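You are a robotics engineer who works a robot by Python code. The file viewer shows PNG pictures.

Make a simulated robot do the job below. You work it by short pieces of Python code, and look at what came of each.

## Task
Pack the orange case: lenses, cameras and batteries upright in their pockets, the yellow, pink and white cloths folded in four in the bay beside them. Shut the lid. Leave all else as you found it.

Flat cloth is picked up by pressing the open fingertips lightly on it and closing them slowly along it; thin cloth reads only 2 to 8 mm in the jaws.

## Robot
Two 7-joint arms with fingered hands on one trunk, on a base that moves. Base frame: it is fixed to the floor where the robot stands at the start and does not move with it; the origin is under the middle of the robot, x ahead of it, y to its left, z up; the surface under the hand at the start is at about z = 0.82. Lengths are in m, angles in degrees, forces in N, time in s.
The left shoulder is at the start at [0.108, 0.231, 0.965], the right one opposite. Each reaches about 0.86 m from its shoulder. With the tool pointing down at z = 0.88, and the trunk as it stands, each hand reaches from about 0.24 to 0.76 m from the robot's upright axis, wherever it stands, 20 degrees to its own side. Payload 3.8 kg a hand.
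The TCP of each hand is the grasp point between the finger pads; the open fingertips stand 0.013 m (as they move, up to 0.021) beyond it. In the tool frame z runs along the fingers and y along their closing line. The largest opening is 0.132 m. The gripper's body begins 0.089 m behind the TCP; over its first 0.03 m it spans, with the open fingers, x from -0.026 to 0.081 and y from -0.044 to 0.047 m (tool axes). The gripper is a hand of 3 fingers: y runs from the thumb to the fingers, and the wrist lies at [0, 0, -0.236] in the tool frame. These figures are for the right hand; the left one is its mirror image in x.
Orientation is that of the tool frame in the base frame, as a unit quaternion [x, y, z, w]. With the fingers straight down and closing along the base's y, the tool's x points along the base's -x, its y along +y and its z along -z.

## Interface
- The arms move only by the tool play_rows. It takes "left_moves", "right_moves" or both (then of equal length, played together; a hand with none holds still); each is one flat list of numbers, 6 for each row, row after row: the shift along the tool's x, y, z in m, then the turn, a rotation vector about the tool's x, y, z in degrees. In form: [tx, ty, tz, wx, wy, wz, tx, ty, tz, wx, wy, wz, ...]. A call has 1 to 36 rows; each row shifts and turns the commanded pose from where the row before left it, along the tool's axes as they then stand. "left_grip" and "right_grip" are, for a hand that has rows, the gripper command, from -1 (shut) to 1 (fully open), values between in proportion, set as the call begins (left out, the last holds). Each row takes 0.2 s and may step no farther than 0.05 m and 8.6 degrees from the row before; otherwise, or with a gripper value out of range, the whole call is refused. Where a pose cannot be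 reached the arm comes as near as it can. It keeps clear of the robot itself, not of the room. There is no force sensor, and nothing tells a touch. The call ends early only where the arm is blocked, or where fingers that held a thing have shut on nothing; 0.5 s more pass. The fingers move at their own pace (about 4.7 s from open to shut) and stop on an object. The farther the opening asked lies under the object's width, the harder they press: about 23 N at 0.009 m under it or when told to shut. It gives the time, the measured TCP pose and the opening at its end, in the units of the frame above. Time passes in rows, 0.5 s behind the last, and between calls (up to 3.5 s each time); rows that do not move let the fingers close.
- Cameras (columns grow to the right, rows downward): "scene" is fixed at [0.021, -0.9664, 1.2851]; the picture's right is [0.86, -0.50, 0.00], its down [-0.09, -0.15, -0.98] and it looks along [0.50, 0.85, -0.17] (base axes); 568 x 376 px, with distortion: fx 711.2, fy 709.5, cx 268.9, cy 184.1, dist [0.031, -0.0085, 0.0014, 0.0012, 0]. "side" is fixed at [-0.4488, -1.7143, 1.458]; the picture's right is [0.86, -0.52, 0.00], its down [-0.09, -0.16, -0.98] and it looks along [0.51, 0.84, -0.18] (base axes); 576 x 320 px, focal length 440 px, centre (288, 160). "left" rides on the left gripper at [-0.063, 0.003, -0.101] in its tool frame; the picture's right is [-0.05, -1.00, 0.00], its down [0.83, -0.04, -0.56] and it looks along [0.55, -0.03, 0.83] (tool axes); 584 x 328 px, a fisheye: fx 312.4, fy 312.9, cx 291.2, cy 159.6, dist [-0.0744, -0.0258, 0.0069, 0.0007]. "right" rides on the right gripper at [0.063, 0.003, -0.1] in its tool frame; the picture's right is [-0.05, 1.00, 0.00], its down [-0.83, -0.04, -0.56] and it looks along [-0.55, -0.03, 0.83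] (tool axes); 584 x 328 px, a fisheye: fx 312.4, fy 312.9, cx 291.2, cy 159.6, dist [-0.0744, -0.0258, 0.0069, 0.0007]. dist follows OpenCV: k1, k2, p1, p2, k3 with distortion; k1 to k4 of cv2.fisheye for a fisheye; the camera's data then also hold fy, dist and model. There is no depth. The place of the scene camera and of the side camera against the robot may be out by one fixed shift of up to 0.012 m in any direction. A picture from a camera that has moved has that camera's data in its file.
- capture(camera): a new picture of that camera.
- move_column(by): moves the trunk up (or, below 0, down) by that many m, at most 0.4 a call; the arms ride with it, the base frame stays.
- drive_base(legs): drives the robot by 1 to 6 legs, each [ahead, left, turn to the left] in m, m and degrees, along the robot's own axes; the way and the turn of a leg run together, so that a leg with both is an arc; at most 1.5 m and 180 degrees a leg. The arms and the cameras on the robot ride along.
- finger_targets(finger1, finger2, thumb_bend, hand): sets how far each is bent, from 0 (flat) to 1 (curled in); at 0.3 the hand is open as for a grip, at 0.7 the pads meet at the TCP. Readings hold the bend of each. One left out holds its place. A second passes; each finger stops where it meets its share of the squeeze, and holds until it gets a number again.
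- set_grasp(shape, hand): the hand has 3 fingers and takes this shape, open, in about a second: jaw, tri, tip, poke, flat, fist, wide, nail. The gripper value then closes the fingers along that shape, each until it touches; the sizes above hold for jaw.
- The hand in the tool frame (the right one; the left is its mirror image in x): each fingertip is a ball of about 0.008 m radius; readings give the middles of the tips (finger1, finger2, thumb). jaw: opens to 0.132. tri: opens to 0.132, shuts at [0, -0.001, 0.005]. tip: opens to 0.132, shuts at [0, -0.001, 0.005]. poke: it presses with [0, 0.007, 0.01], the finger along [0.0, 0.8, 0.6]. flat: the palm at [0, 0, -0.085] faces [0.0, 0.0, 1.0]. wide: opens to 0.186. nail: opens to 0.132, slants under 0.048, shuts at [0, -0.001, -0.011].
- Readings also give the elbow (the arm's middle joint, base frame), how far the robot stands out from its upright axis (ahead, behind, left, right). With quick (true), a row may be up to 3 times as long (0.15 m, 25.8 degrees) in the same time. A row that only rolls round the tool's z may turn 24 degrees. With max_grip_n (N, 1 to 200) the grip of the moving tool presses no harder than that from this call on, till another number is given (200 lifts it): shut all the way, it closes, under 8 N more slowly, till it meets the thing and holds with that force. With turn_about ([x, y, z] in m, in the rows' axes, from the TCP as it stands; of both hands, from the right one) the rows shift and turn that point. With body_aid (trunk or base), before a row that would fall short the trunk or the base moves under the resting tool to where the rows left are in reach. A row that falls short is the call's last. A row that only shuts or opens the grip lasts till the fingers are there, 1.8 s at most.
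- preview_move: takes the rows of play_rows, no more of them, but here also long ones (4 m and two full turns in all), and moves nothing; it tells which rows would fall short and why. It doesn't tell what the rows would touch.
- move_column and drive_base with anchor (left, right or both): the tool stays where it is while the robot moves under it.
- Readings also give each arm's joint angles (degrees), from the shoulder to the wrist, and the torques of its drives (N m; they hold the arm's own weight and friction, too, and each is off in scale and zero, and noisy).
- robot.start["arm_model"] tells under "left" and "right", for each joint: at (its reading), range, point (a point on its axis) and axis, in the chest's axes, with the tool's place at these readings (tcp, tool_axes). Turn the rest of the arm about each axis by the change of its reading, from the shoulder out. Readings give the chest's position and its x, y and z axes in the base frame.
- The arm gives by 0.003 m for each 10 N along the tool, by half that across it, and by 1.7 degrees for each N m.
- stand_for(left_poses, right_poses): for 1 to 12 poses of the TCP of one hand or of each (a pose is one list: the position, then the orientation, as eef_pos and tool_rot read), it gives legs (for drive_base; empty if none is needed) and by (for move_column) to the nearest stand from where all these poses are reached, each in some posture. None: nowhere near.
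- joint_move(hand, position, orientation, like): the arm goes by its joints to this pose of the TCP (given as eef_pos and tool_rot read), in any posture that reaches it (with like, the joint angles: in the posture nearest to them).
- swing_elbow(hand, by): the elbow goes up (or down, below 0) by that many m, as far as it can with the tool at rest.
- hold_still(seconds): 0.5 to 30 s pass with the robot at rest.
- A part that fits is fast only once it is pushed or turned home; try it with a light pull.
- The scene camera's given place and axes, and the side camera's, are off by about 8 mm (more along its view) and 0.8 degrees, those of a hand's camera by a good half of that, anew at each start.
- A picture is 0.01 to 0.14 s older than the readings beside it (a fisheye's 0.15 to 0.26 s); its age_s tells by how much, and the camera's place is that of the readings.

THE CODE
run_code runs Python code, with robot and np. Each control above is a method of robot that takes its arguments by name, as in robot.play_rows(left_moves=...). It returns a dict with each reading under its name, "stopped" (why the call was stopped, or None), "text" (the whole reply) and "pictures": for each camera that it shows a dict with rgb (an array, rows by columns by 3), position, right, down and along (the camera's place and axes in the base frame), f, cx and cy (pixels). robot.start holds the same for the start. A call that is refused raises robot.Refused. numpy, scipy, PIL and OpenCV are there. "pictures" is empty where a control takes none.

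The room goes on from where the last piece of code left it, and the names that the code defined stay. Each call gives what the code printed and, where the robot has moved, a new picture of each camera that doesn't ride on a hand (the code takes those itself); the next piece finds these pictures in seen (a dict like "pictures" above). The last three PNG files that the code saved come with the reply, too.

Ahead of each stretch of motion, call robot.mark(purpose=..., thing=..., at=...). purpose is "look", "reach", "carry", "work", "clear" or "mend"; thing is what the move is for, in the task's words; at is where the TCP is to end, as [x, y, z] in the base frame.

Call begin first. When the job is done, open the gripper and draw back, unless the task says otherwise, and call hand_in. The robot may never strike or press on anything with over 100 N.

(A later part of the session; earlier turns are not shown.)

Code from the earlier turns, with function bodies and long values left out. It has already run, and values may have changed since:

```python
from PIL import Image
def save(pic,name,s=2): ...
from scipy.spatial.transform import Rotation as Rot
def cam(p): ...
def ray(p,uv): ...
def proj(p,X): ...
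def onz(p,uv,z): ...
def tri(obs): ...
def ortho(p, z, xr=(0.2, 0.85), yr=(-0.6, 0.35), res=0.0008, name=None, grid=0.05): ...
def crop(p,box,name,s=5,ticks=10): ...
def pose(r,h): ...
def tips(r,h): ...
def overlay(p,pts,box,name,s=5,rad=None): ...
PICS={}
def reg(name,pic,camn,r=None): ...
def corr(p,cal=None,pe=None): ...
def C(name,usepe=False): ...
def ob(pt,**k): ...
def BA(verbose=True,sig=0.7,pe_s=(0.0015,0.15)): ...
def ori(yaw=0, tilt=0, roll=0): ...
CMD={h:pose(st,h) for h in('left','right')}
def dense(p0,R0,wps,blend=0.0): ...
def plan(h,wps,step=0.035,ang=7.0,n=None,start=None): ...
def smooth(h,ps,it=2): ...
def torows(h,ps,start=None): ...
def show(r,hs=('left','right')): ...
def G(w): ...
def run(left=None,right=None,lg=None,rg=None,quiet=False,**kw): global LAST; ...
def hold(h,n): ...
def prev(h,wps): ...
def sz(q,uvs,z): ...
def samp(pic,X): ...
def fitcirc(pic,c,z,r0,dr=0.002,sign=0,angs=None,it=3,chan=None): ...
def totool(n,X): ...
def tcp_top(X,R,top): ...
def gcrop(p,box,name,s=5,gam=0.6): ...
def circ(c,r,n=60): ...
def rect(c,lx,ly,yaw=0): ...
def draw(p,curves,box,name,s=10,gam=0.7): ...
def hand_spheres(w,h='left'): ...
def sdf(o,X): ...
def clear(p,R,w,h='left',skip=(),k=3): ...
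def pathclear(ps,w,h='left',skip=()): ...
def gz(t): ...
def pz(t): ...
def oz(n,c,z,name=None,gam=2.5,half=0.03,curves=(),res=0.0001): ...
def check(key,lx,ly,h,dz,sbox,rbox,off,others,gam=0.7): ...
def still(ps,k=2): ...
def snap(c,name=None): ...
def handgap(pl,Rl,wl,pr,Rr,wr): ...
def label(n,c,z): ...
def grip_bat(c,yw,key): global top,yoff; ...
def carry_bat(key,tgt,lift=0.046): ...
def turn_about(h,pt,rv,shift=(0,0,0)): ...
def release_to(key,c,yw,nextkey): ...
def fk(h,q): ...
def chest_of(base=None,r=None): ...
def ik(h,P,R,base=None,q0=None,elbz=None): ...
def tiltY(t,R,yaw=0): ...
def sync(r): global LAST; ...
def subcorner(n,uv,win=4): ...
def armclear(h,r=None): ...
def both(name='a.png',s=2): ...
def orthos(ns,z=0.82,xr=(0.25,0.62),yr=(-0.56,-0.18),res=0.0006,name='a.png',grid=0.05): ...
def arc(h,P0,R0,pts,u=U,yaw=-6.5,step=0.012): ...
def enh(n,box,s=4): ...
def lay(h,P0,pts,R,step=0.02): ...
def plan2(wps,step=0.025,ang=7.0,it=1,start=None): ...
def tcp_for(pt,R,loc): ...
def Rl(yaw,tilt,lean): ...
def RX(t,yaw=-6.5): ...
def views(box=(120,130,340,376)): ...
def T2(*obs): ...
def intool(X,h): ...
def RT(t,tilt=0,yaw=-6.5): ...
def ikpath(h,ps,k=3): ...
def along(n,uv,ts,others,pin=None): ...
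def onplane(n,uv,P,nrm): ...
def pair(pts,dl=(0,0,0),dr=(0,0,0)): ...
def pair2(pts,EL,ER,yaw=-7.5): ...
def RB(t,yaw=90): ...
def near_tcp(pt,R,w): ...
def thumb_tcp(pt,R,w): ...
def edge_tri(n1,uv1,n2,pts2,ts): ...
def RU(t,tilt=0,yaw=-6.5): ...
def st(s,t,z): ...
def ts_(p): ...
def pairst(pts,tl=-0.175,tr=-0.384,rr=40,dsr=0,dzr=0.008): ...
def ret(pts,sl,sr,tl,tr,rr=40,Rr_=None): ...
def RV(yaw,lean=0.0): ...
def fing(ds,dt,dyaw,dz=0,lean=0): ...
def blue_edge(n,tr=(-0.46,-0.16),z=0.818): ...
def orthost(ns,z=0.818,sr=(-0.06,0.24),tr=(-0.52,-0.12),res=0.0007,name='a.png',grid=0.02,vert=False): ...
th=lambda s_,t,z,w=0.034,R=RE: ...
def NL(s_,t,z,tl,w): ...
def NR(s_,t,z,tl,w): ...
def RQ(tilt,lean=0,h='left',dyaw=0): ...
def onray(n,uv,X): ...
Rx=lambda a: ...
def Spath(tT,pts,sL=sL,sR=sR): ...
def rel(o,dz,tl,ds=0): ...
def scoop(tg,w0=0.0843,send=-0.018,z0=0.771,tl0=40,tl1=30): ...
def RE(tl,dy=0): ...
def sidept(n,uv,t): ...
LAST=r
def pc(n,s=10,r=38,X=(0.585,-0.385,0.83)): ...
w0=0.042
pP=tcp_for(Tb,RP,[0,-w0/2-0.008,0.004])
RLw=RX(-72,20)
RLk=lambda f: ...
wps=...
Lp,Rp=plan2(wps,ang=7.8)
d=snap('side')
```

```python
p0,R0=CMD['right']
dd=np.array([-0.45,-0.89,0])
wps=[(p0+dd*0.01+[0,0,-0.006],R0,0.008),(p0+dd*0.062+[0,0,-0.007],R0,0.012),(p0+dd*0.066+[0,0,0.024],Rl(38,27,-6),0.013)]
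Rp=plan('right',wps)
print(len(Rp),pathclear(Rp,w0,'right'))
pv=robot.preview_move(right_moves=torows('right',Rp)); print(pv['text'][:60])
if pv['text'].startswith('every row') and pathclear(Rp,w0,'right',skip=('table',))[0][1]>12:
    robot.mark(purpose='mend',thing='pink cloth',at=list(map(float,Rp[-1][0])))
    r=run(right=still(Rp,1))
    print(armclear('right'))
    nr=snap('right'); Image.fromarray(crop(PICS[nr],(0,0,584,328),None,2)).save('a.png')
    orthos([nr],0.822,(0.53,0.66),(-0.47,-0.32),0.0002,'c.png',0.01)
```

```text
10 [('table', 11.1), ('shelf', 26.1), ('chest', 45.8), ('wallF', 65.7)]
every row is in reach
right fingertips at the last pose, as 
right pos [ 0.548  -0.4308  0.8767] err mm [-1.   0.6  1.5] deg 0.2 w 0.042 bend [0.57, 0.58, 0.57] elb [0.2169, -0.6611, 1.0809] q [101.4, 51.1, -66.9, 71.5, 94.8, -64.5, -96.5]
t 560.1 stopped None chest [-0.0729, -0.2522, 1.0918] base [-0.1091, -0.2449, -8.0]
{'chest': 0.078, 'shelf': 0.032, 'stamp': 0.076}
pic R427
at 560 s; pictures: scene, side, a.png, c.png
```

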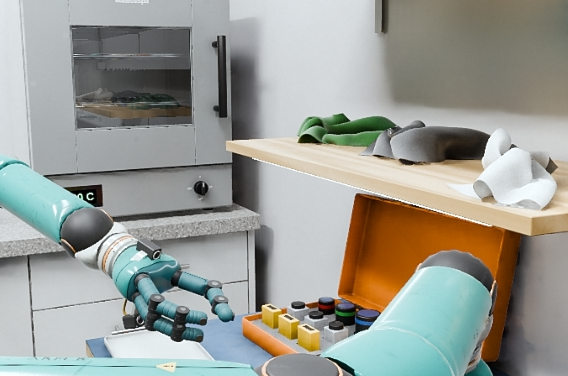

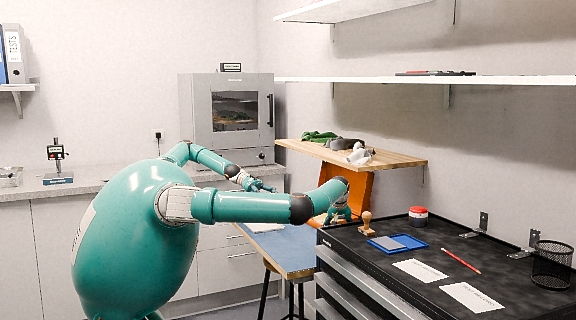

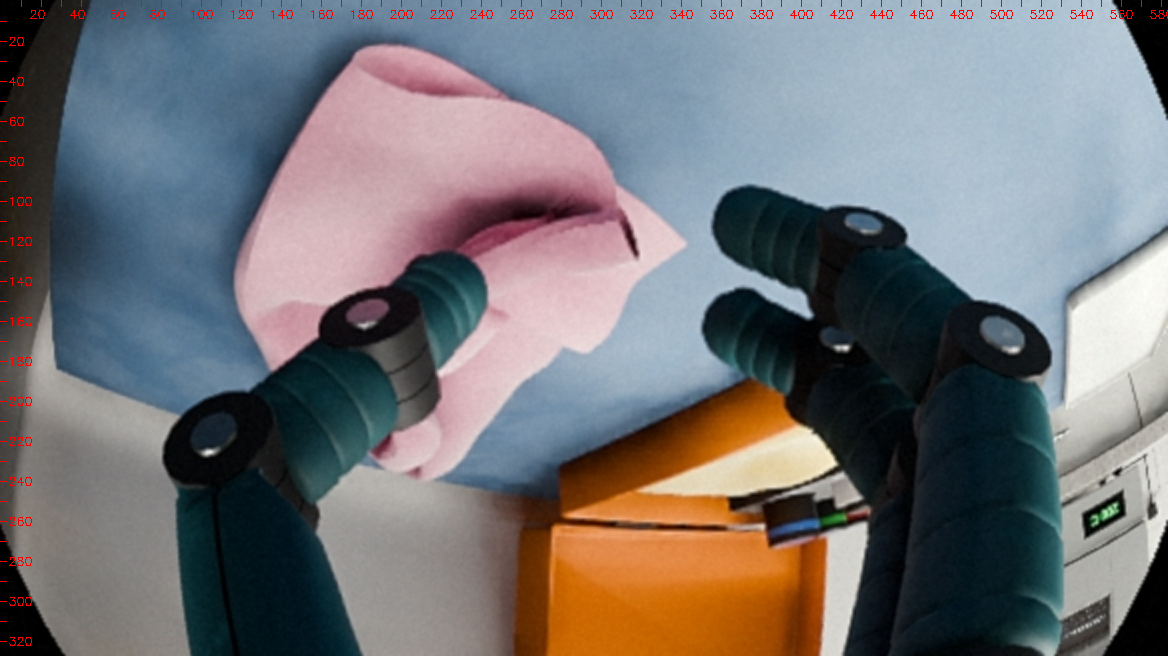

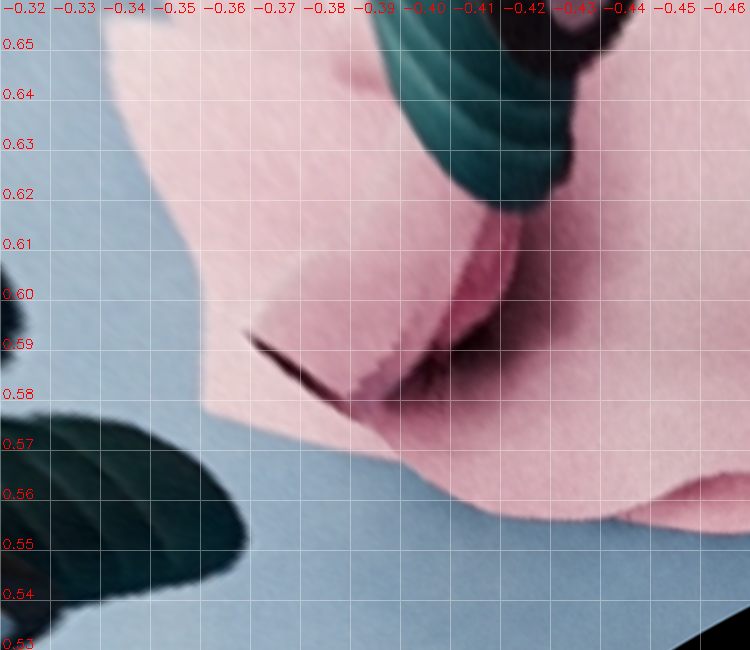

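```python
TH=np.array([0,-w0/2-0.008,0.004])
def byth(pt,R,w=w0): return (tcp_for(pt,R,[0,-w/2-0.008,0.004]),R)
wps=[byth((0.538,-0.425,0.877),Rl(38,26,-5))+(0.018,),byth((0.542,-0.386,0.868),Rl(38,24,-4))+(0.018,),byth((0.588,-0.380,0.847),Rl(38,21,-4))+(0.016,)]
Rp=smooth('right',plan('right',wps),1)
print(len(Rp),pathclear(Rp,w0,'right'))
if pathclear(Rp,w0,'right',skip=('table',))[0][1]>12:
    robot.mark(purpose='reach',thing='pink cloth',at=list(map(float,pP)))
    r=run(right=still(Rp,1))
    nr=snap('right'); Image.fromarray(crop(PICS[nr],(0,0,584,328),None,2)).save('a.png')
    Image.fromarray(enh(nr,(150,0,350,180),6)).save('b.png')
    orthos([nr],0.822,(0.53,0.66),(-0.47,-0.32),0.0002,'c.png',0.01)
```

```text
10 [('table', 19.5), ('shelf', 27.0), ('wallF', 51.6), ('chest', 54.1)]
right pos [ 0.5677 -0.3588  0.8546] err mm [-1.  -0.1  2. ] deg 0.3 w 0.042 bend [0.57, 0.58, 0.57] elb [0.2542, -0.5749, 1.08] q [106.9, 35.3, -71.1, 56.6, 91.3, -68.5, -93.6]
t 562.7 stopped None chest [-0.073, -0.2521, 1.0921] base [-0.1091, -0.2449, -8.0]
pic R428
at 563 s; pictures: scene, side, a.png, b.png, c.png
```

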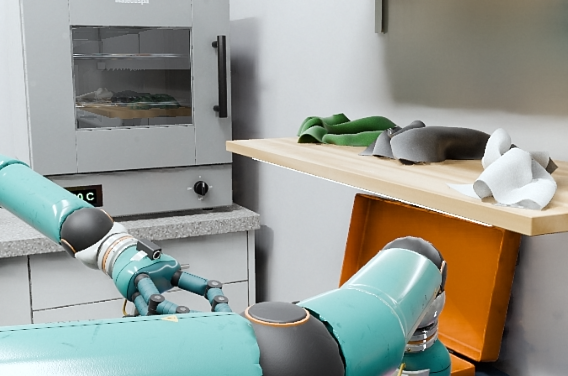

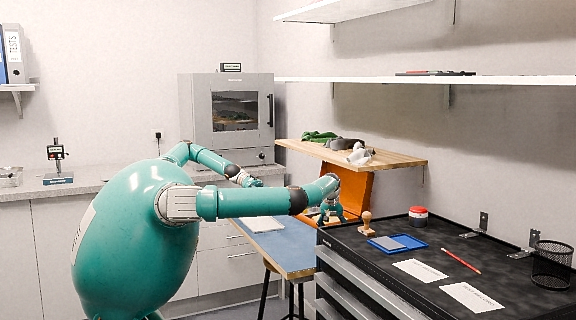

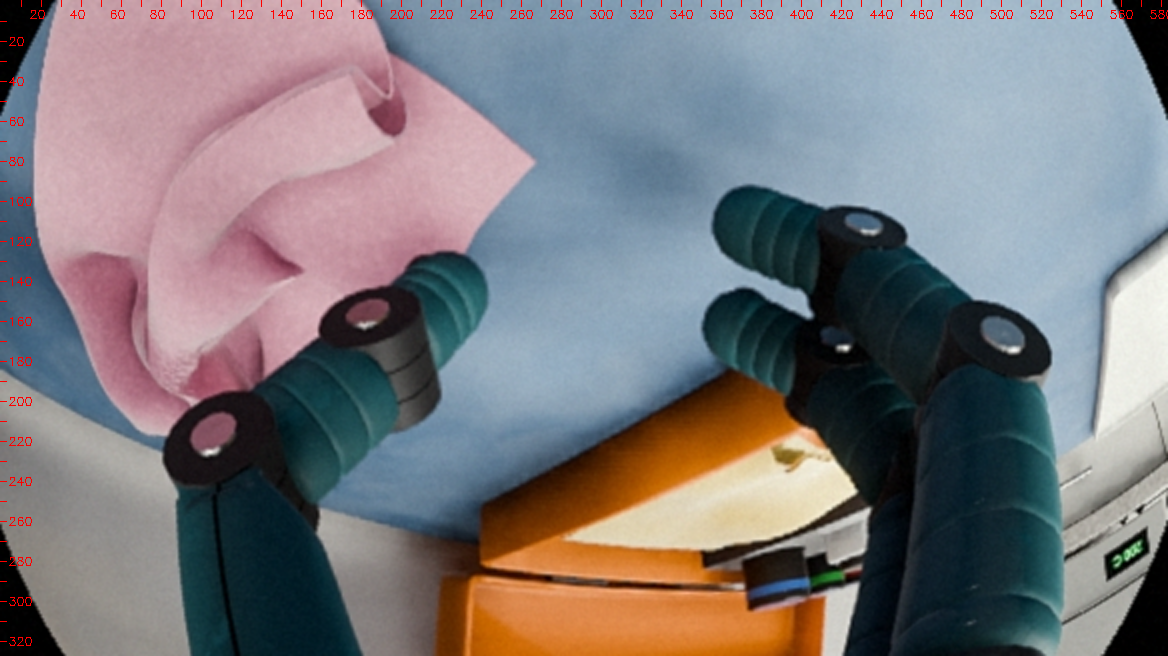

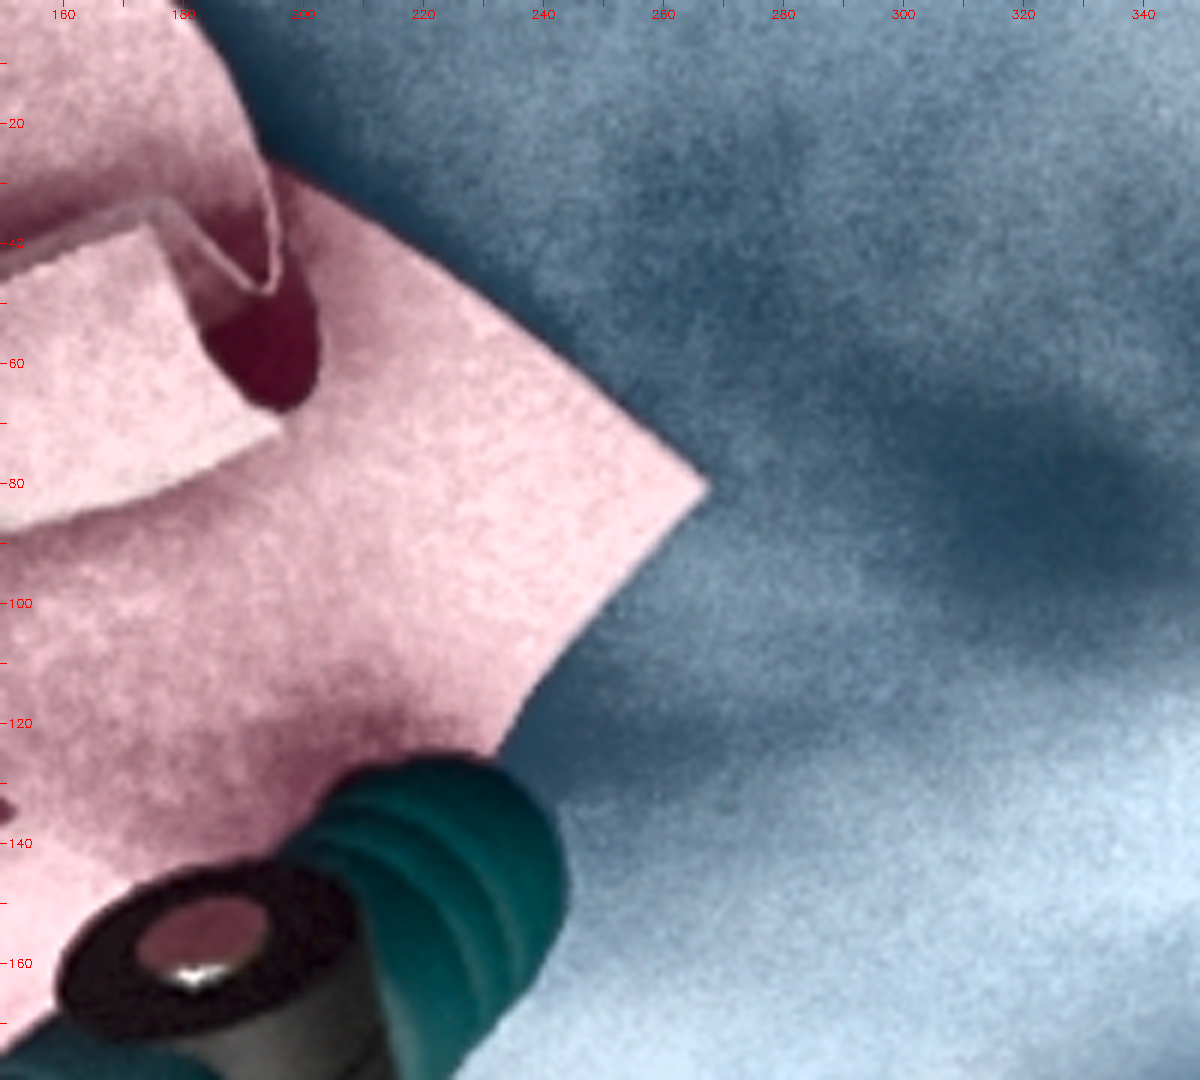

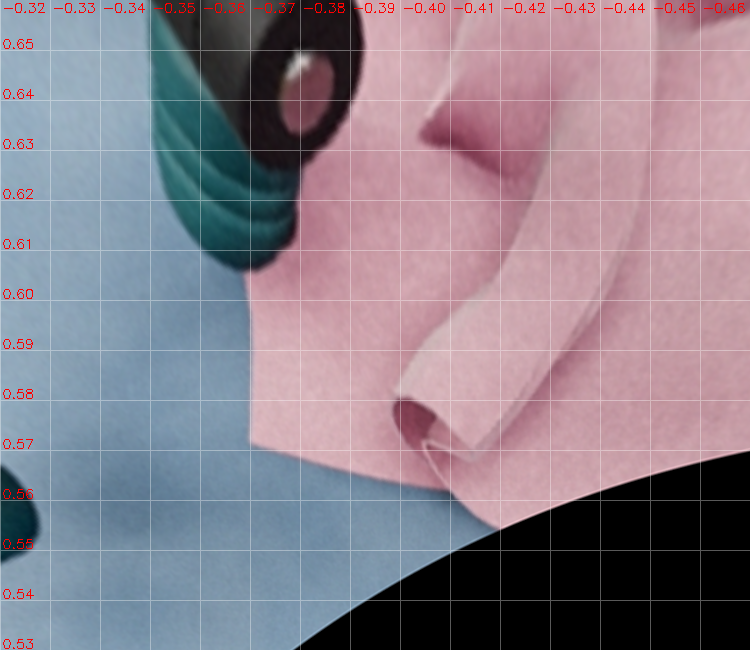

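```python
A_=T2(('R427',(342.5,121)),('R428',(267.5,80.5)))
print(onz(C('R428'),[(267.5,80.5),(225,45),(196,26),(232,125)],0.821).round(4))
for psi,lam in [(70,18),(70,22),(62,18),(66,14)]:
    R=Rl(psi,lam,-3.5); p,_=byth((0.606,-0.387,0.8315),R); a=ik('right',p,R)
    print(psi,lam,p.round(3),clear(p,R,w0,'right',skip=('table',),k=2),a,(p+R.apply([0.012,w0/2+0.008,0.005])).round(4),(p+R.apply([-0.012,w0/2+0.008,0.005])).round(4))
```

```text
[ 0.5662 -0.3751  0.8327] [0.0018, 0.0018]
[[ 0.5722 -0.3694  0.821 ]
 [ 0.5651 -0.3942  0.821 ]
 [ 0.5624 -0.4086  0.821 ]
 [ 0.6054 -0.3686  0.821 ]]
70 18 [ 0.578 -0.379  0.837] [('shelf', 27.0), ('wallF', 80.7)] (array([ 112.,   18.,  -78.,   11.,  111.,  -80., -153.]), 3.1, array([ 0.264, -0.471,  1.08 ])) [ 0.5474 -0.3786  0.8302] [ 0.5552 -0.3572  0.8376]
70 22 [ 0.578 -0.379  0.837] [('shelf', 32.7), ('wallF', 81.2)] (array([ 109.,   20.,  -64.,   15.,  100.,  -80., -153.]), 0.0, array([ 0.264, -0.491,  1.074])) [ 0.5474 -0.3785  0.8294] [ 0.555  -0.3576  0.8384]
62 18 [ 0.58  -0.375  0.837] [('shelf', 27.0), ('wallF', 72.9)] (array([ 110.,   22.,  -67.,   22.,   97.,  -79., -139.]), 0.0, array([ 0.264, -0.498,  1.075])) [ 0.5491 -0.3706  0.8302] [ 0.5598 -0.3504  0.8376]
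66 14 [ 0.579 -0.377  0.837] [('shelf', 22.3), ('wallF', 76.4)] (array([ 113.,   16.,  -76.,   11.,  105.,  -80., -147.]), 5.0, array([ 0.263, -0.462,  1.082])) [ 0.5481 -0.3746  0.8311] [ 0.5575 -0.3534  0.8369]
at 563 s; pictures: none, as the robot has not moved
```

```python
def byf1(pt,R,w=w0): return (tcp_for(pt,R,[0.012,w/2+0.008,0.005]),R)
R1=Rl(63,18,9)
Rp=plan('right',[byf1((0.545,-0.377,0.835),R1)+(0.012,)])
print(len(Rp),pathclear(Rp,w0,'right'),ik('right',*Rp[-1]))
r=run(right=still(Rp,1)); print(tips(r,'right').round(4))
nr=snap('right'); Image.fromarray(crop(PICS[nr],(0,0,584,328),None,2)).save('a.png')
Image.fromarray(enh(nr,(180,20,400,200),6)).save('b.png')
```

```text
4 [('table', 9.0), ('shelf', 27.4), ('wallF', 58.4), ('wallR', 60.8)] (array([ 107.,   37.,  -73.,   58.,   88.,  -68., -115.]), 0.0, array([ 0.251, -0.583,  1.083]))
right pos [ 0.5731 -0.3817  0.8492] err mm [-0.6  0.4  1.5] deg 0.4 w 0.042 bend [0.57, 0.58, 0.57] elb [0.2512, -0.585, 1.0811] q [106.6, 37.1, -72.4, 59.0, 87.0, -67.9, -114.8]
t 564.1 stopped None chest [-0.0728, -0.252, 1.0921] base [-0.1091, -0.2449, -8.0]
[[ 0.5443 -0.3763  0.8367]
 [ 0.5564 -0.3564  0.8435]
 [ 0.6002 -0.3957  0.8502]]
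pic R429
at 564 s; pictures: scene, side, a.png, b.png
```

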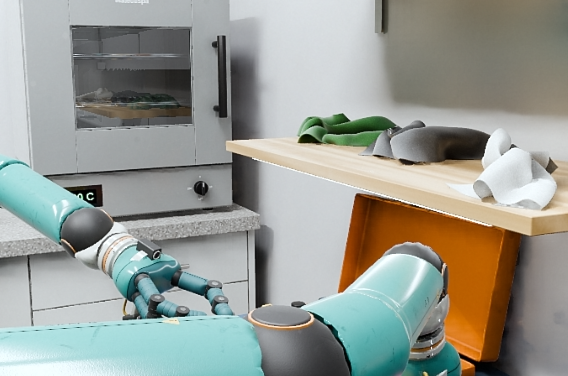

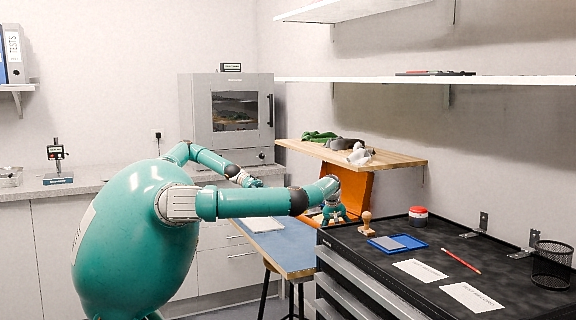

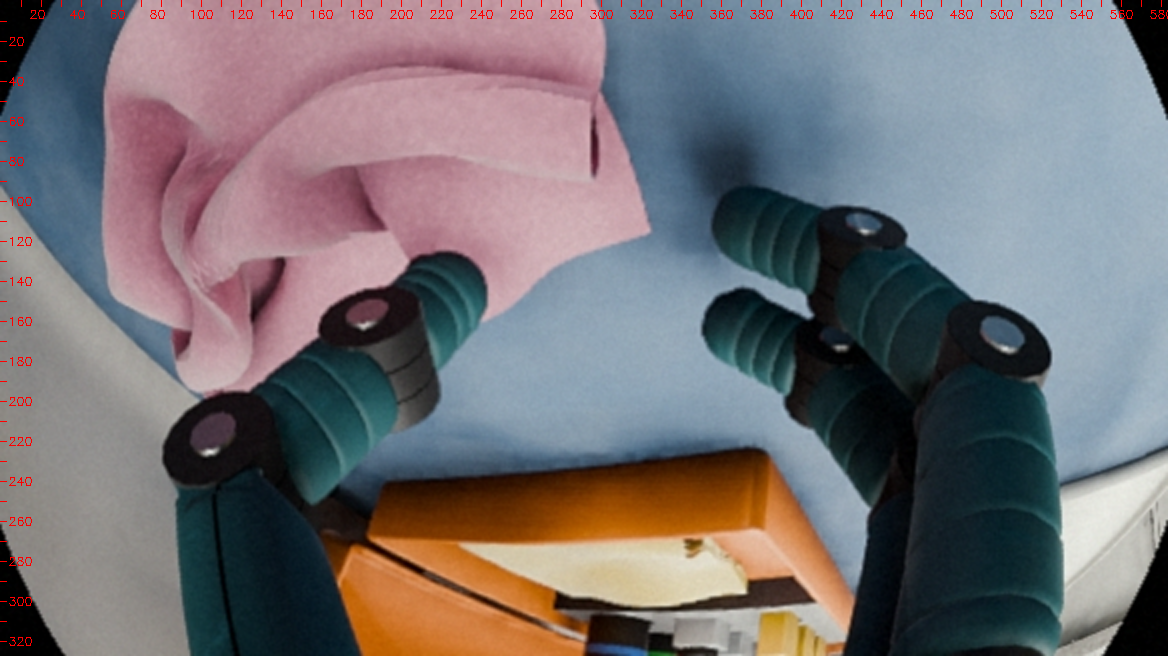

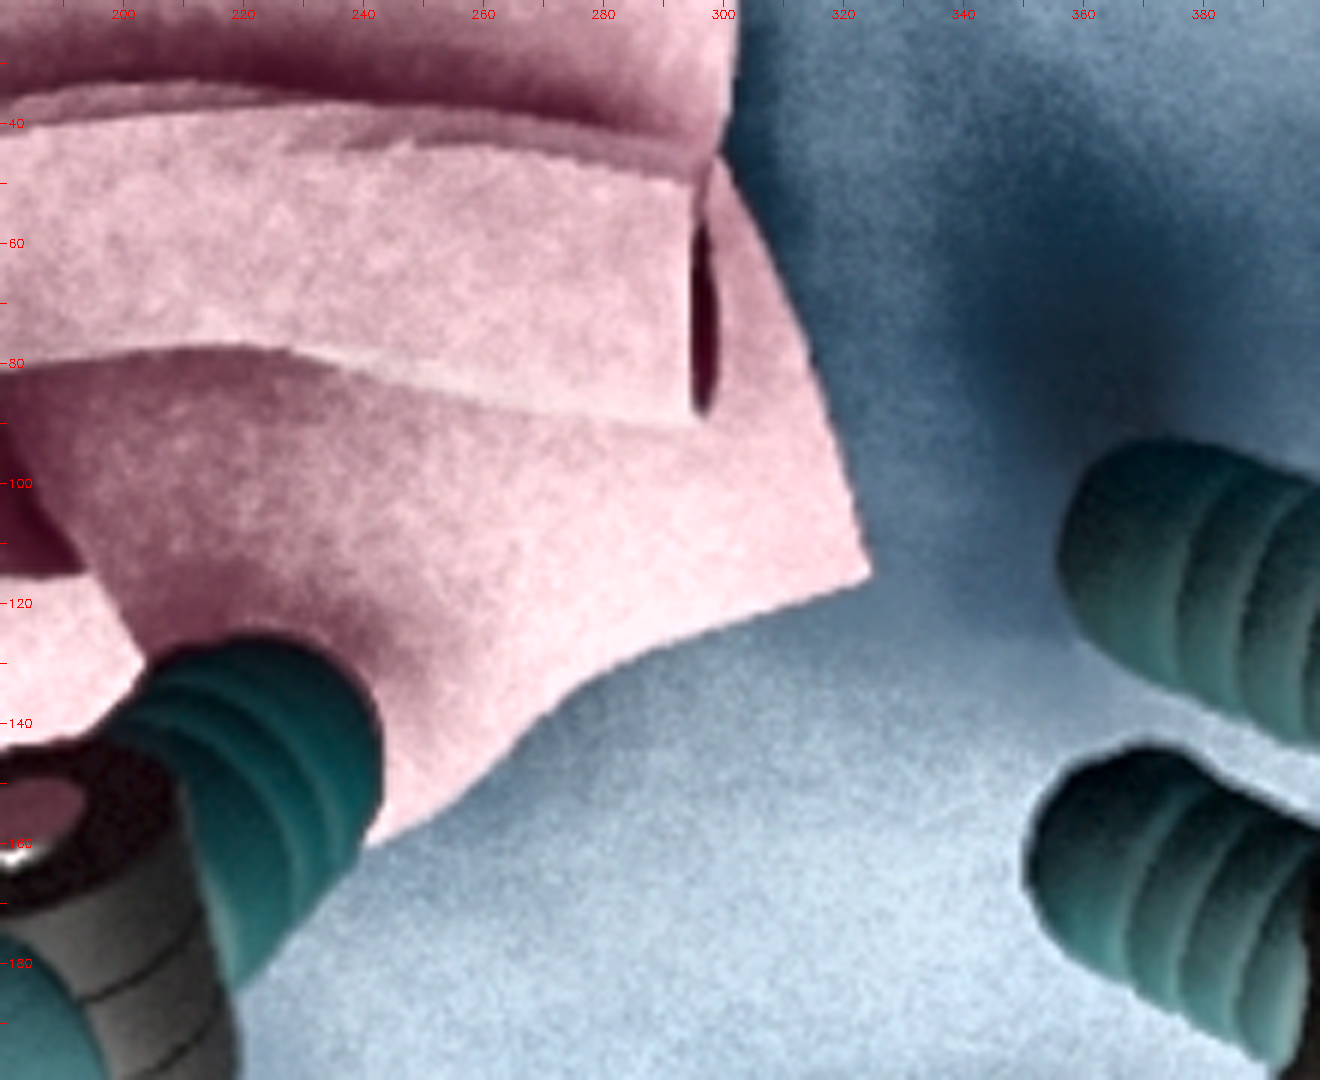

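```python
T2(('R428',(267.5,80.5)),('R429',(324.7,115.3)))
T2(('R427',(342.5,121)),('R429',(324.7,115.3)))
T2(('R428',(196,69)),('R429',(296.5,89)))
print(onz(C('R429'),[(324.7,115.3),(315,80),(299,45),(280,130)],0.821).round(4))
print(np.round(C('R428')['position'],3),np.round(C('R429')['position'],3))
Image.fromarray(np.hstack([enh('R429',(310,250,400,310),8),enh('R428',(350,200,440,260),8)])).save('a.png')
```

```text
[ 0.5722 -0.3695  0.8218] [0.0005, 0.0005]
[ 0.5632 -0.383   0.8391] [0.0008, 0.0008]
[ 0.5619 -0.4042  0.8467] [0.0003, 0.0003]
[[ 0.5731 -0.3684  0.821 ]
 [ 0.567  -0.388   0.821 ]
 [ 0.5638 -0.4056  0.821 ]
 [ 0.5976 -0.3685  0.821 ]]
[ 0.501 -0.42   0.924] [ 0.521 -0.453  0.922]
at 564 s; pictures: a.png
```

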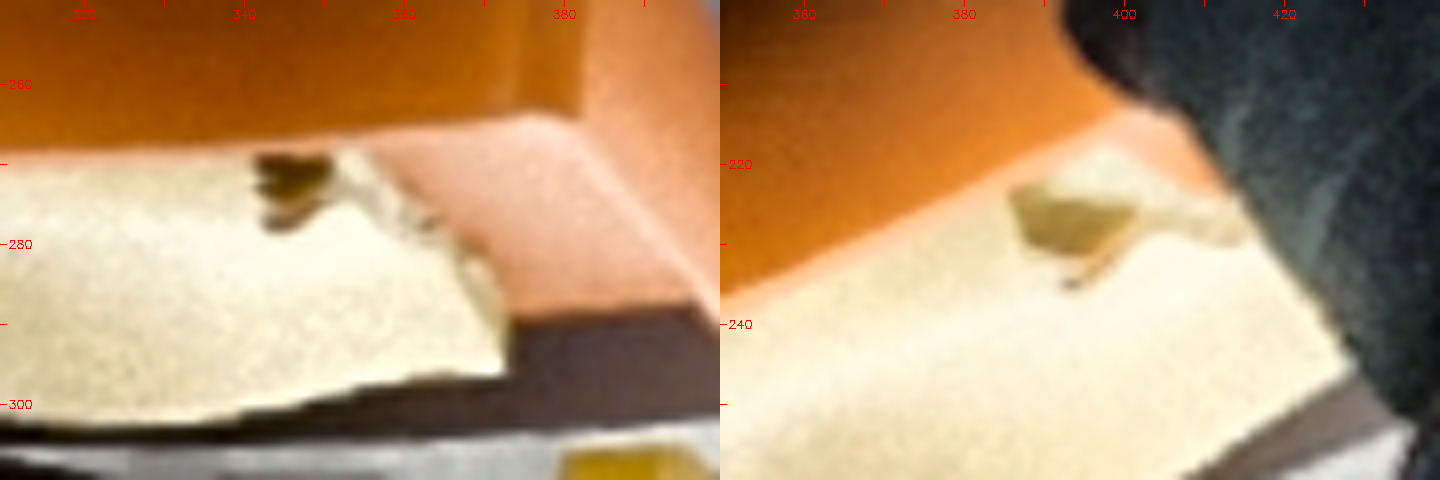

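```python
RPk=Rl(64,21,-4.6); pk,_=byth((0.6065,-0.390,0.8283),RPk)
print((pk+RPk.apply([0.012,w0/2+0.008,0.005])).round(4),ik('right',pk,RPk))
Rp=plan('right',[(pk+[-0.001,0.001,0.007],Rl(64,20,-2),0.006),(pk,RPk,0.004)])
pv=robot.preview_move(right_moves=torows('right',Rp)); print(pv['text'][:80],pathclear(Rp,w0,'right'))
if pv['text'].startswith('every row'):
    robot.mark(purpose='reach',thing='pink cloth',at=list(map(float,pk)))
    r=run(right=still(Rp,1)); print(tips(r,'right').round(4),r['right_fingertips'])
    nr=snap('right'); Image.fromarray(crop(PICS[nr],(100,0,480,230),None,3)).save('a.png')
```

```text
[ 0.549  -0.3759  0.8274] (array([ 108.,   22.,  -64.,   20.,   98.,  -79., -144.]), 0.0, array([ 0.264, -0.502,  1.071]))
every row is in reach
right fingertips at the last pose, as now bent (base frame [('table', 1.4), ('shelf', 23.5), ('wallF', 77.1), ('wallR', 79.5)]
right pos [ 0.579 -0.379  0.837] err mm [-0.8  0.5  2.8] deg 0.3 w 0.042 bend [0.57, 0.58, 0.57] elb [0.2639, -0.5089, 1.0719] q [108.2, 23.3, -65.3, 22.9, 99.7, -78.2, -142.8]
t 565.5 stopped None chest [-0.0731, -0.2519, 1.0922] base [-0.1091, -0.2449, -8.0]
[[ 0.5481 -0.3749  0.8307]
 [ 0.5596 -0.355   0.8382]
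 [ 0.6068 -0.3902  0.8311]] [[0.0116, 0.0293, 0.0047], [-0.0125, 0.0276, 0.0058], [0.0, -0.0303, 0.0039]]
pic R430
at 566 s; pictures: scene, side, a.png
```

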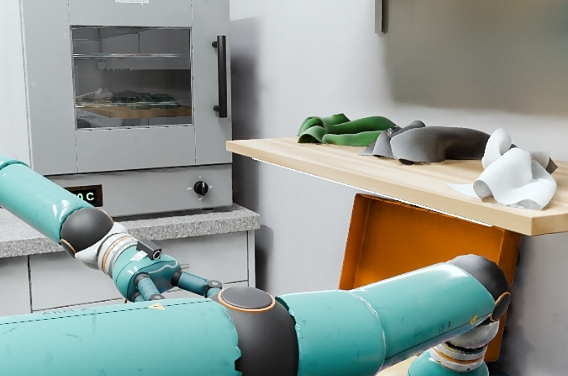

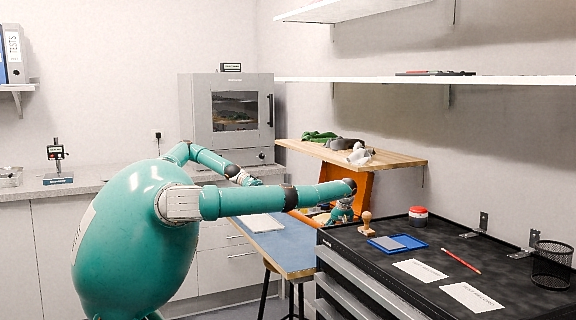

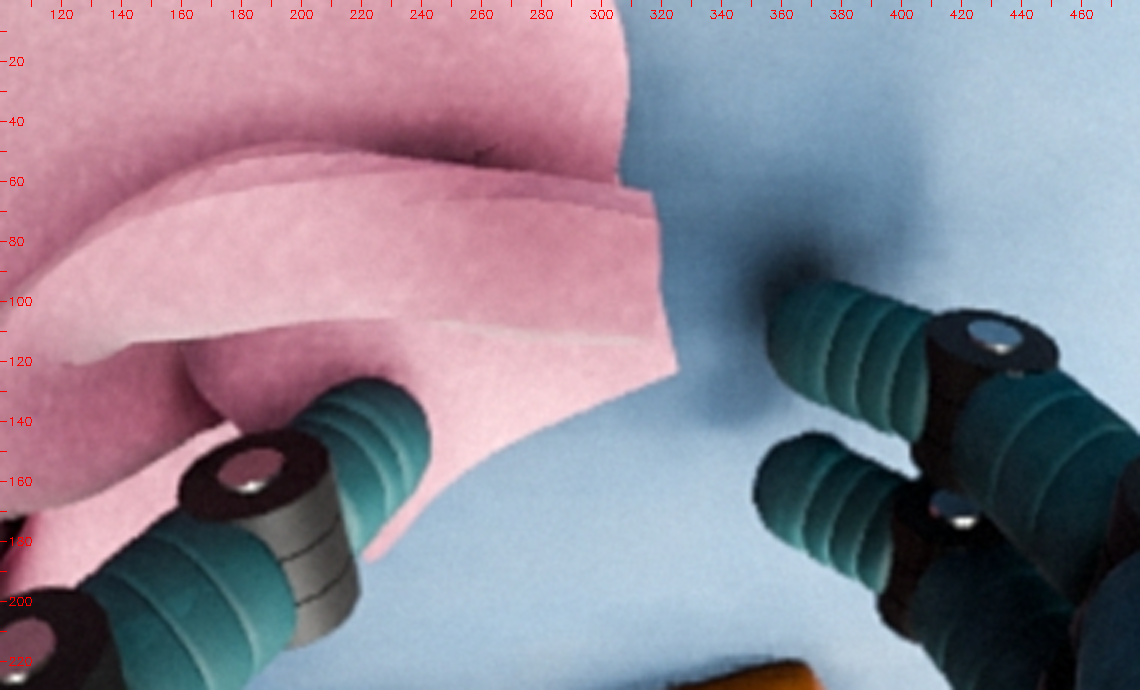

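```python
f1=np.array([0.549,-0.376,0.8268]); Rp=[]
for i in range(8):
    w=max(0.002,w0-0.0056*(i+.5)); tau=-np.degrees(np.arcsin(min(0.16,0.0047/(w+0.016))))
    Rp.append(byf1(f1,Rl(64,21,tau),w))
print([round(float(ik('right',*q)[0][3])) for q in Rp])
r=run(right=still(Rp,3),rg=-1,max_grip_n=23); print(tips(r,'right').round(4),r['right_fingertips'])
nr=snap('right'); Image.fromarray(crop(PICS[nr],(100,0,480,260),None,3)).save('a.png')
```

```text
[20, 21, 20, 18, 11, 11, 15, 20]
right pos [ 0.5598 -0.3704  0.8397] err mm [-2.3  0.9  5.3] deg 0.1 w 0.0 bend [0.7, 0.71, 0.7] elb [0.2632, -0.5102, 1.0701] q [107.4, 23.1, -62.0, 23.4, 99.0, -82.6, -142.9]
t 568.2 stopped None chest [-0.074, -0.2522, 1.0933] base [-0.1092, -0.2449, -8.0]
[[ 0.5494 -0.3746  0.8298]
 [ 0.5606 -0.3562  0.838 ]
 [ 0.5634 -0.3698  0.8351]] [[0.0113, 0.0064, 0.0074], [-0.0116, 0.0044, 0.0071], [-0.0003, -0.0037, 0.0045]]
pic R431
at 568 s; pictures: scene, side, a.png
```

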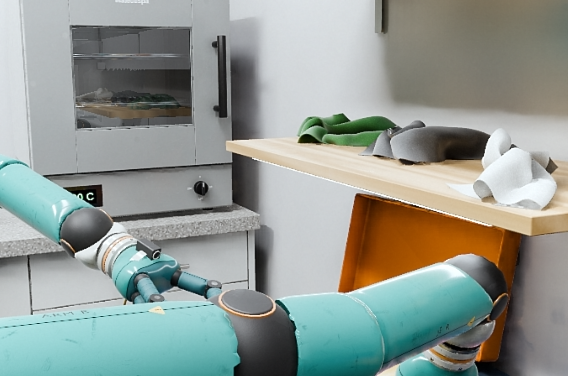

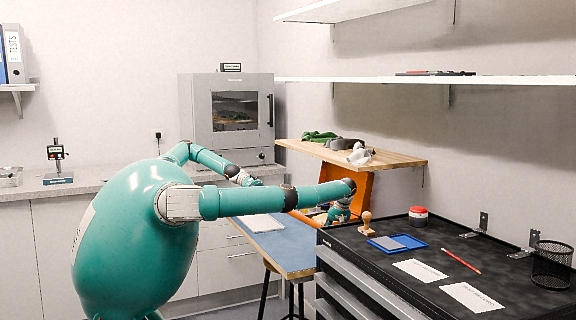

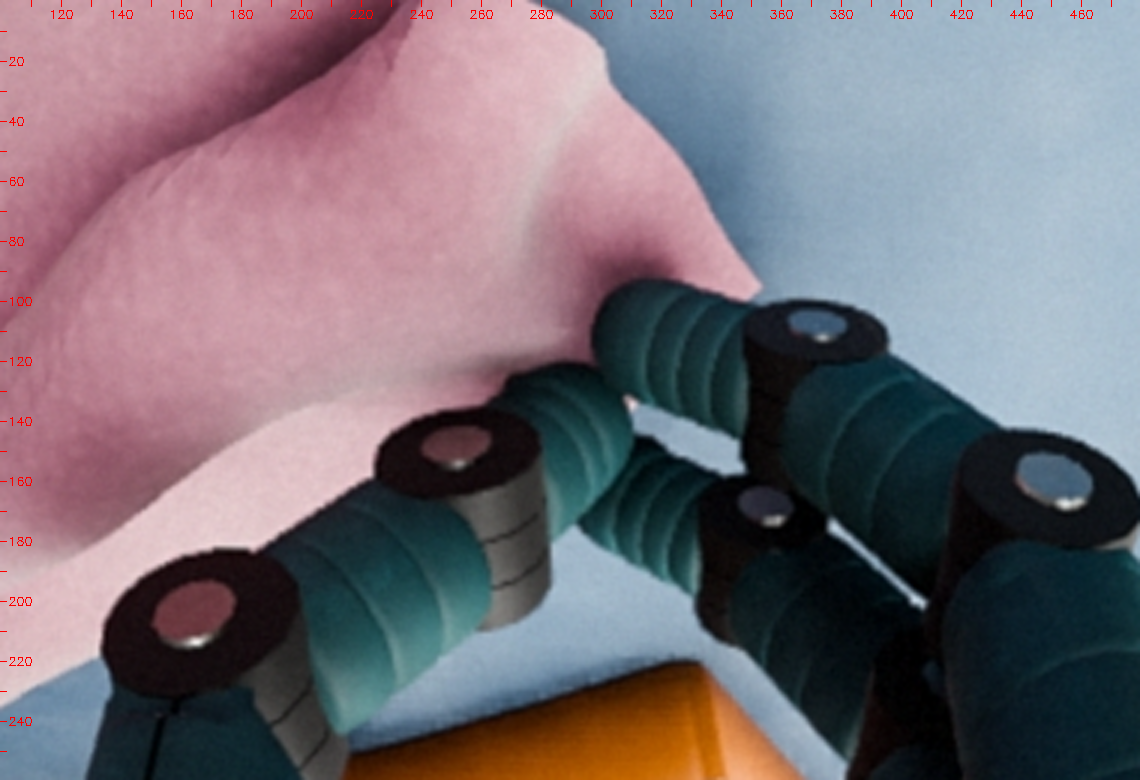

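```python
print(onz(C('R431'),[(353,96),(335,65),(322,42),(303,26),(310,134),(130,220),(280,60),(270,120)],0.822).round(4))
orthos(['R431'],0.822,(0.51,0.66),(-0.47,-0.32),0.0002,'c.png',0.01)
for t in (-0.30,-0.27,-0.25):
    for a in [(-0.075,0.86,30),(-0.06,0.79,38),(-0.05,0.768,40),(-0.014,0.77,40),(-0.018,0.8285,30)]:
        q=ik('right',*NR(a[0]-0.008,t,a[1],a[2],0.085 if a[1]!=0.8285 else 0)); print(t,a,q)
```

```text
[[ 0.5358 -0.3646  0.822 ]
 [ 0.5369 -0.3839  0.822 ]
 [ 0.5373 -0.3959  0.822 ]
 [ 0.5403 -0.4051  0.822 ]
 [ 0.5601 -0.3529  0.822 ]
 [ 0.6904 -0.3475  0.822 ]
 [ 0.5529 -0.3965  0.822 ]
 [ 0.5703 -0.3716  0.822 ]]
-0.3 (-0.075, 0.86, 30) (array([  99.,   36.,  -66.,  141.,   59., -115.,  115.]), 0.0, array([ 0.243, -0.592,  1.043]))
-0.3 (-0.06, 0.79, 38) (array([  91.,   34.,  -79.,  140.,   34., -115.,  113.]), 0.0, array([ 0.227, -0.593,  0.987]))
-0.3 (-0.05, 0.768, 40) (array([  84.,   34.,  -79.,  138.,   25., -115.,  107.]), 0.0, array([ 0.209, -0.6  ,  0.952]))
-0.3 (-0.014, 0.77, 40) (array([  70.,   31.,  -62.,  133.,   15., -115.,   85.]), 0.0, array([ 0.166, -0.603,  0.891]))
-0.3 (-0.018, 0.8285, 30) (array([  86.,   35.,  -66.,  137.,   43., -115.,  104.]), 0.0, array([ 0.217, -0.604,  0.971]))
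-0.27 (-0.075, 0.86, 30) (array([ 102.,   31.,  -68.,  137.,   59., -115.,  117.]), 0.0, array([ 0.252, -0.56 ,  1.047]))
-0.27 (-0.06, 0.79, 38) (array([  93.,   29.,  -80.,  136.,   36., -115.,  115.]), 0.0, array([ 0.238, -0.561,  0.992]))
-0.27 (-0.05, 0.768, 40) (array([  88.,   28.,  -80.,  134.,   27., -115.,  110.]), 0.0, array([ 0.224, -0.567,  0.961]))
-0.27 (-0.014, 0.77, 40) (array([  76.,   27.,  -67.,  129.,   18., -115.,   91.]), 0.0, array([ 0.19 , -0.577,  0.907]))
-0.27 (-0.018, 0.8285, 30) (array([  89.,   30.,  -68.,  132.,   44., -115.,  106.]), 0.0, array([ 0.229, -0.573,  0.976]))
-0.25 (-0.075, 0.86, 30) (array([ 103.,   27.,  -68.,  133.,   59., -115.,  117.]), 0.0, array([ 0.256, -0.54 ,  1.048]))
-0.25 (-0.06, 0.79, 38) (array([  95.,   25.,  -80.,  132.,   37., -115.,  116.]), 0.0, array([ 0.243, -0.54 ,  0.994]))
-0.25 (-0.05, 0.768, 40) (array([  89.,   25.,  -81.,  130.,   28., -115.,  111.]), 0.0, array([ 0.23 , -0.546,  0.963]))
-0.25 (-0.014, 0.77, 40) (array([  78.,   24.,  -69.,  126.,   19., -115.,   93.]), 0.0, array([ 0.199, -0.558,  0.913]))
-0.25 (-0.018, 0.8285, 30) (array([  90.,   26.,  -69.,  129.,   44., -115.,  106.]), 0.0, array([ 0.235, -0.553,  0.978]))
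at 568 s; pictures: c.png
```

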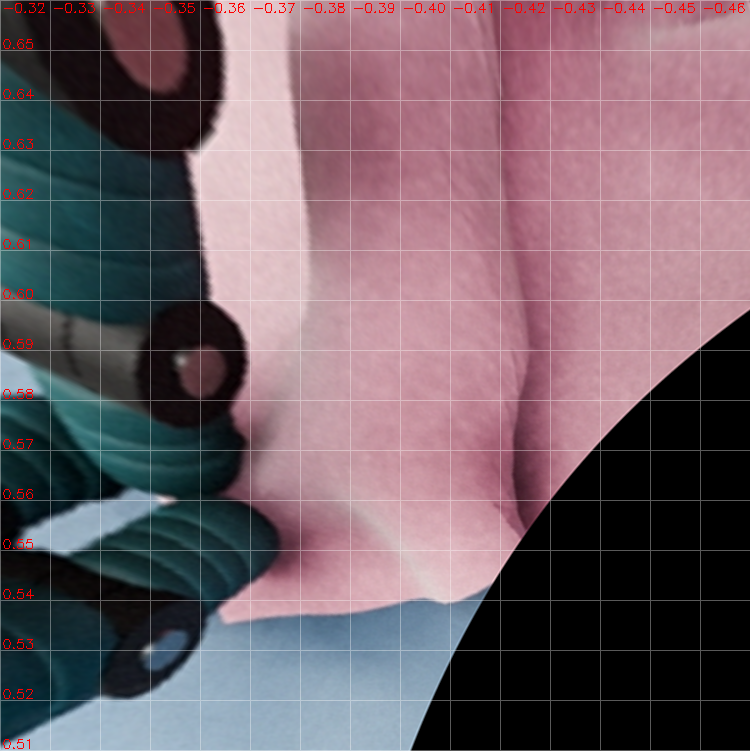

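```python
def NF(s_,t,z,tl,w,yaw=83.5):
    R=tiltY(tl,ori(yaw),yaw-90); return (tcp_for(st(s_,t,z),R,[0,w/2+0.008,0.005]),R)
for t in (-0.28,-0.25):
    for a in [(-0.075,0.86,30),(-0.06,0.79,38),(-0.05,0.768,40),(-0.014,0.77,40),(-0.018,0.8285,30)]:
        q=ik('right',*NF(a[0]-0.008,t,a[1],a[2],0.085 if a[1]!=0.8285 else 0)); print(t,a,q)
F1=np.array([0.0115,0.0055,0.0065])
def byF(pt,R): return (tcp_for(pt,R,F1),R)
p0,R0=CMD['right']; f0=p0+R0.apply(F1); print(f0)
fe=st(0.035,-0.265,0.8262); Re=Rl(76,6,8)
N=13; dRv=(R0.inv()*Re).as_rotvec(); Rp=[]
u=np.array([0.25,0.6]+[1]*(N-4)+[0.7,0.35]); u=np.cumsum(u)/u.sum()
for k in u:
    f=f0+(fe-f0)*k; f[2]=0.8262
    Rp.append(byF(f,R0*Rot.from_rotvec(dRv*k)))
Lp=plan('left',[((0.36,-0.14,1.01),RLw)],n=9)
Lp=Lp+[Lp[-1]]*(N-len(Lp))
print(pathclear(Rp,0,'right'),min(handgap(a,A,0.03,b,B,0) for (a,A),(b,B) in zip(Lp,Rp)))
pv=robot.preview_move(left_moves=torows('left',Lp),right_moves=torows('right',Rp)); print(pv['text'][:200])
```

```text
-0.28 (-0.075, 0.86, 30) (array([ 113.,   36.,  -77.,  138.,   65., -103.,  -57.]), 0.0, array([ 0.253, -0.572,  1.114]))
-0.28 (-0.06, 0.79, 38) (array([ 104.,   32.,  -89.,  138.,   43., -107.,  -55.]), 0.0, array([ 0.253, -0.561,  1.053]))
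-0.28 (-0.05, 0.768, 40) (array([  94.,   31.,  -86.,  135.,   31., -112.,  -63.]), 0.0, array([ 0.236, -0.573,  0.994]))
-0.28 (-0.014, 0.77, 40) (array([  93.,   34.,  -82.,  131.,   31., -106.,  -70.]), 0.0, array([ 0.232, -0.59 ,  0.998]))
-0.28 (-0.018, 0.8285, 30) (array([ 101.,   36.,  -79.,  134.,   52., -104.,  -64.]), 0.0, array([ 0.246, -0.585,  1.048]))
-0.25 (-0.075, 0.86, 30) (array([ 113.,   31.,  -77.,  133.,   65., -104.,  -57.]), 0.0, array([ 0.26 , -0.542,  1.109]))
-0.25 (-0.06, 0.79, 38) (array([ 107.,   26.,  -89.,  133.,   45., -106.,  -53.]), 0.0, array([ 0.259, -0.528,  1.06 ]))
-0.25 (-0.05, 0.768, 40) (array([ 103.,   26.,  -91.,  131.,   38., -107.,  -55.]), 0.0, array([ 0.254, -0.532,  1.032]))
-0.25 (-0.014, 0.77, 40) (array([ 105.,   29.,  -91.,  126.,   39., -100.,  -59.]), 0.0, array([ 0.255, -0.547,  1.051]))
-0.25 (-0.018, 0.8285, 30) (array([ 105.,   31.,  -81.,  130.,   54., -102.,  -62.]), 0.0, array([ 0.256, -0.553,  1.061]))
[ 0.5524 -0.3763  0.8251]
[('table', 1.3), ('shelf', 33.0), ('wallF', 78.4), ('wallR', 80.8)] 0.09981696747428707
every row is in reach
left fingertips at the last pose, as now bent (base frame): [[0.337, -0.149, 0.998], [0.34, -0.156, 1.021], [0.382, -0.135, 1.01]]
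right fingertips at the last pose, as now bent
at 568 s; pictures: scene, side
```

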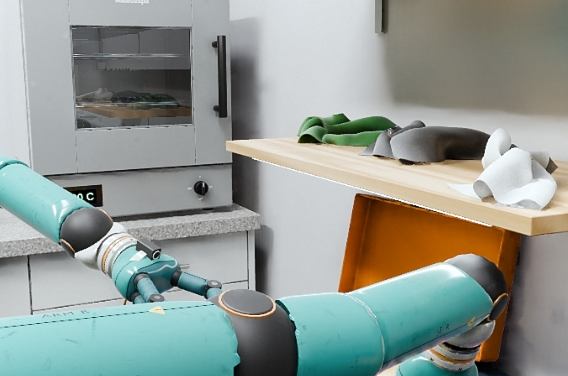

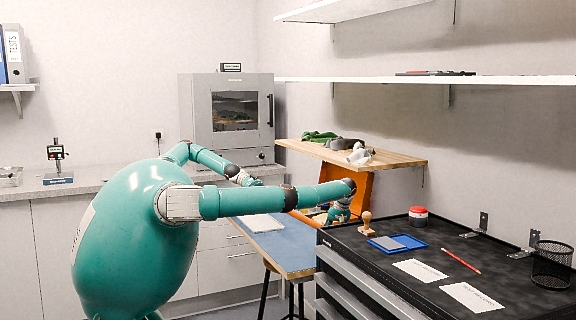

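```python
robot.mark(purpose='mend',thing='pink cloth',at=list(map(float,Rp[-1][0])))
r=run(left=still(Lp,1),right=still(Rp,1)); print(tips(r,'right').round(4),r['right_fingertips'])
nr=snap('right'); Image.fromarray(crop(PICS[nr],(0,0,584,328),None,2)).save('a.png')
d=snap('side'); Image.fromarray(crop(PICS[d],(245,200,340,280),None,10)).save('b.png')
orthost([nr],0.822,(-0.04,0.16),(-0.42,-0.2),0.0003,'c.png',0.01)
```

```text
left pos [ 0.3589 -0.1401  1.0108] err mm [-1.1 -0.1  0.8] deg 0.1 w 0.031 bend [0.61, 0.61, 0.61] elb [0.0859, 0.277, 1.177] q [143.9, 112.7, -132.3, 133.7, -0.9, 16.9, -4.1]
right pos [ 0.3393 -0.295   0.8363] err mm [-0.6  0.4  1.7] deg 0.3 w 0.0 bend [0.73, 0.72, 0.7] elb [0.2449, -0.6042, 1.0991] q [109.1, 41.6, -79.0, 110.6, 79.0, -79.5, -79.2]
t 571.2 stopped None chest [-0.0731, -0.2521, 1.0926] base [-0.1091, -0.2449, -8.0]
[[ 0.3348 -0.3061  0.8309]
 [ 0.342  -0.2834  0.8312]
 [ 0.3398 -0.2938  0.8341]] [[0.0124, 0.0022, 0.0038], [-0.0113, 0.0011, 0.0063], [-0.001, 0.0001, 0.0023]]
pic R432
pic D433
at 571 s; pictures: scene, side, a.png, b.png, c.png
```

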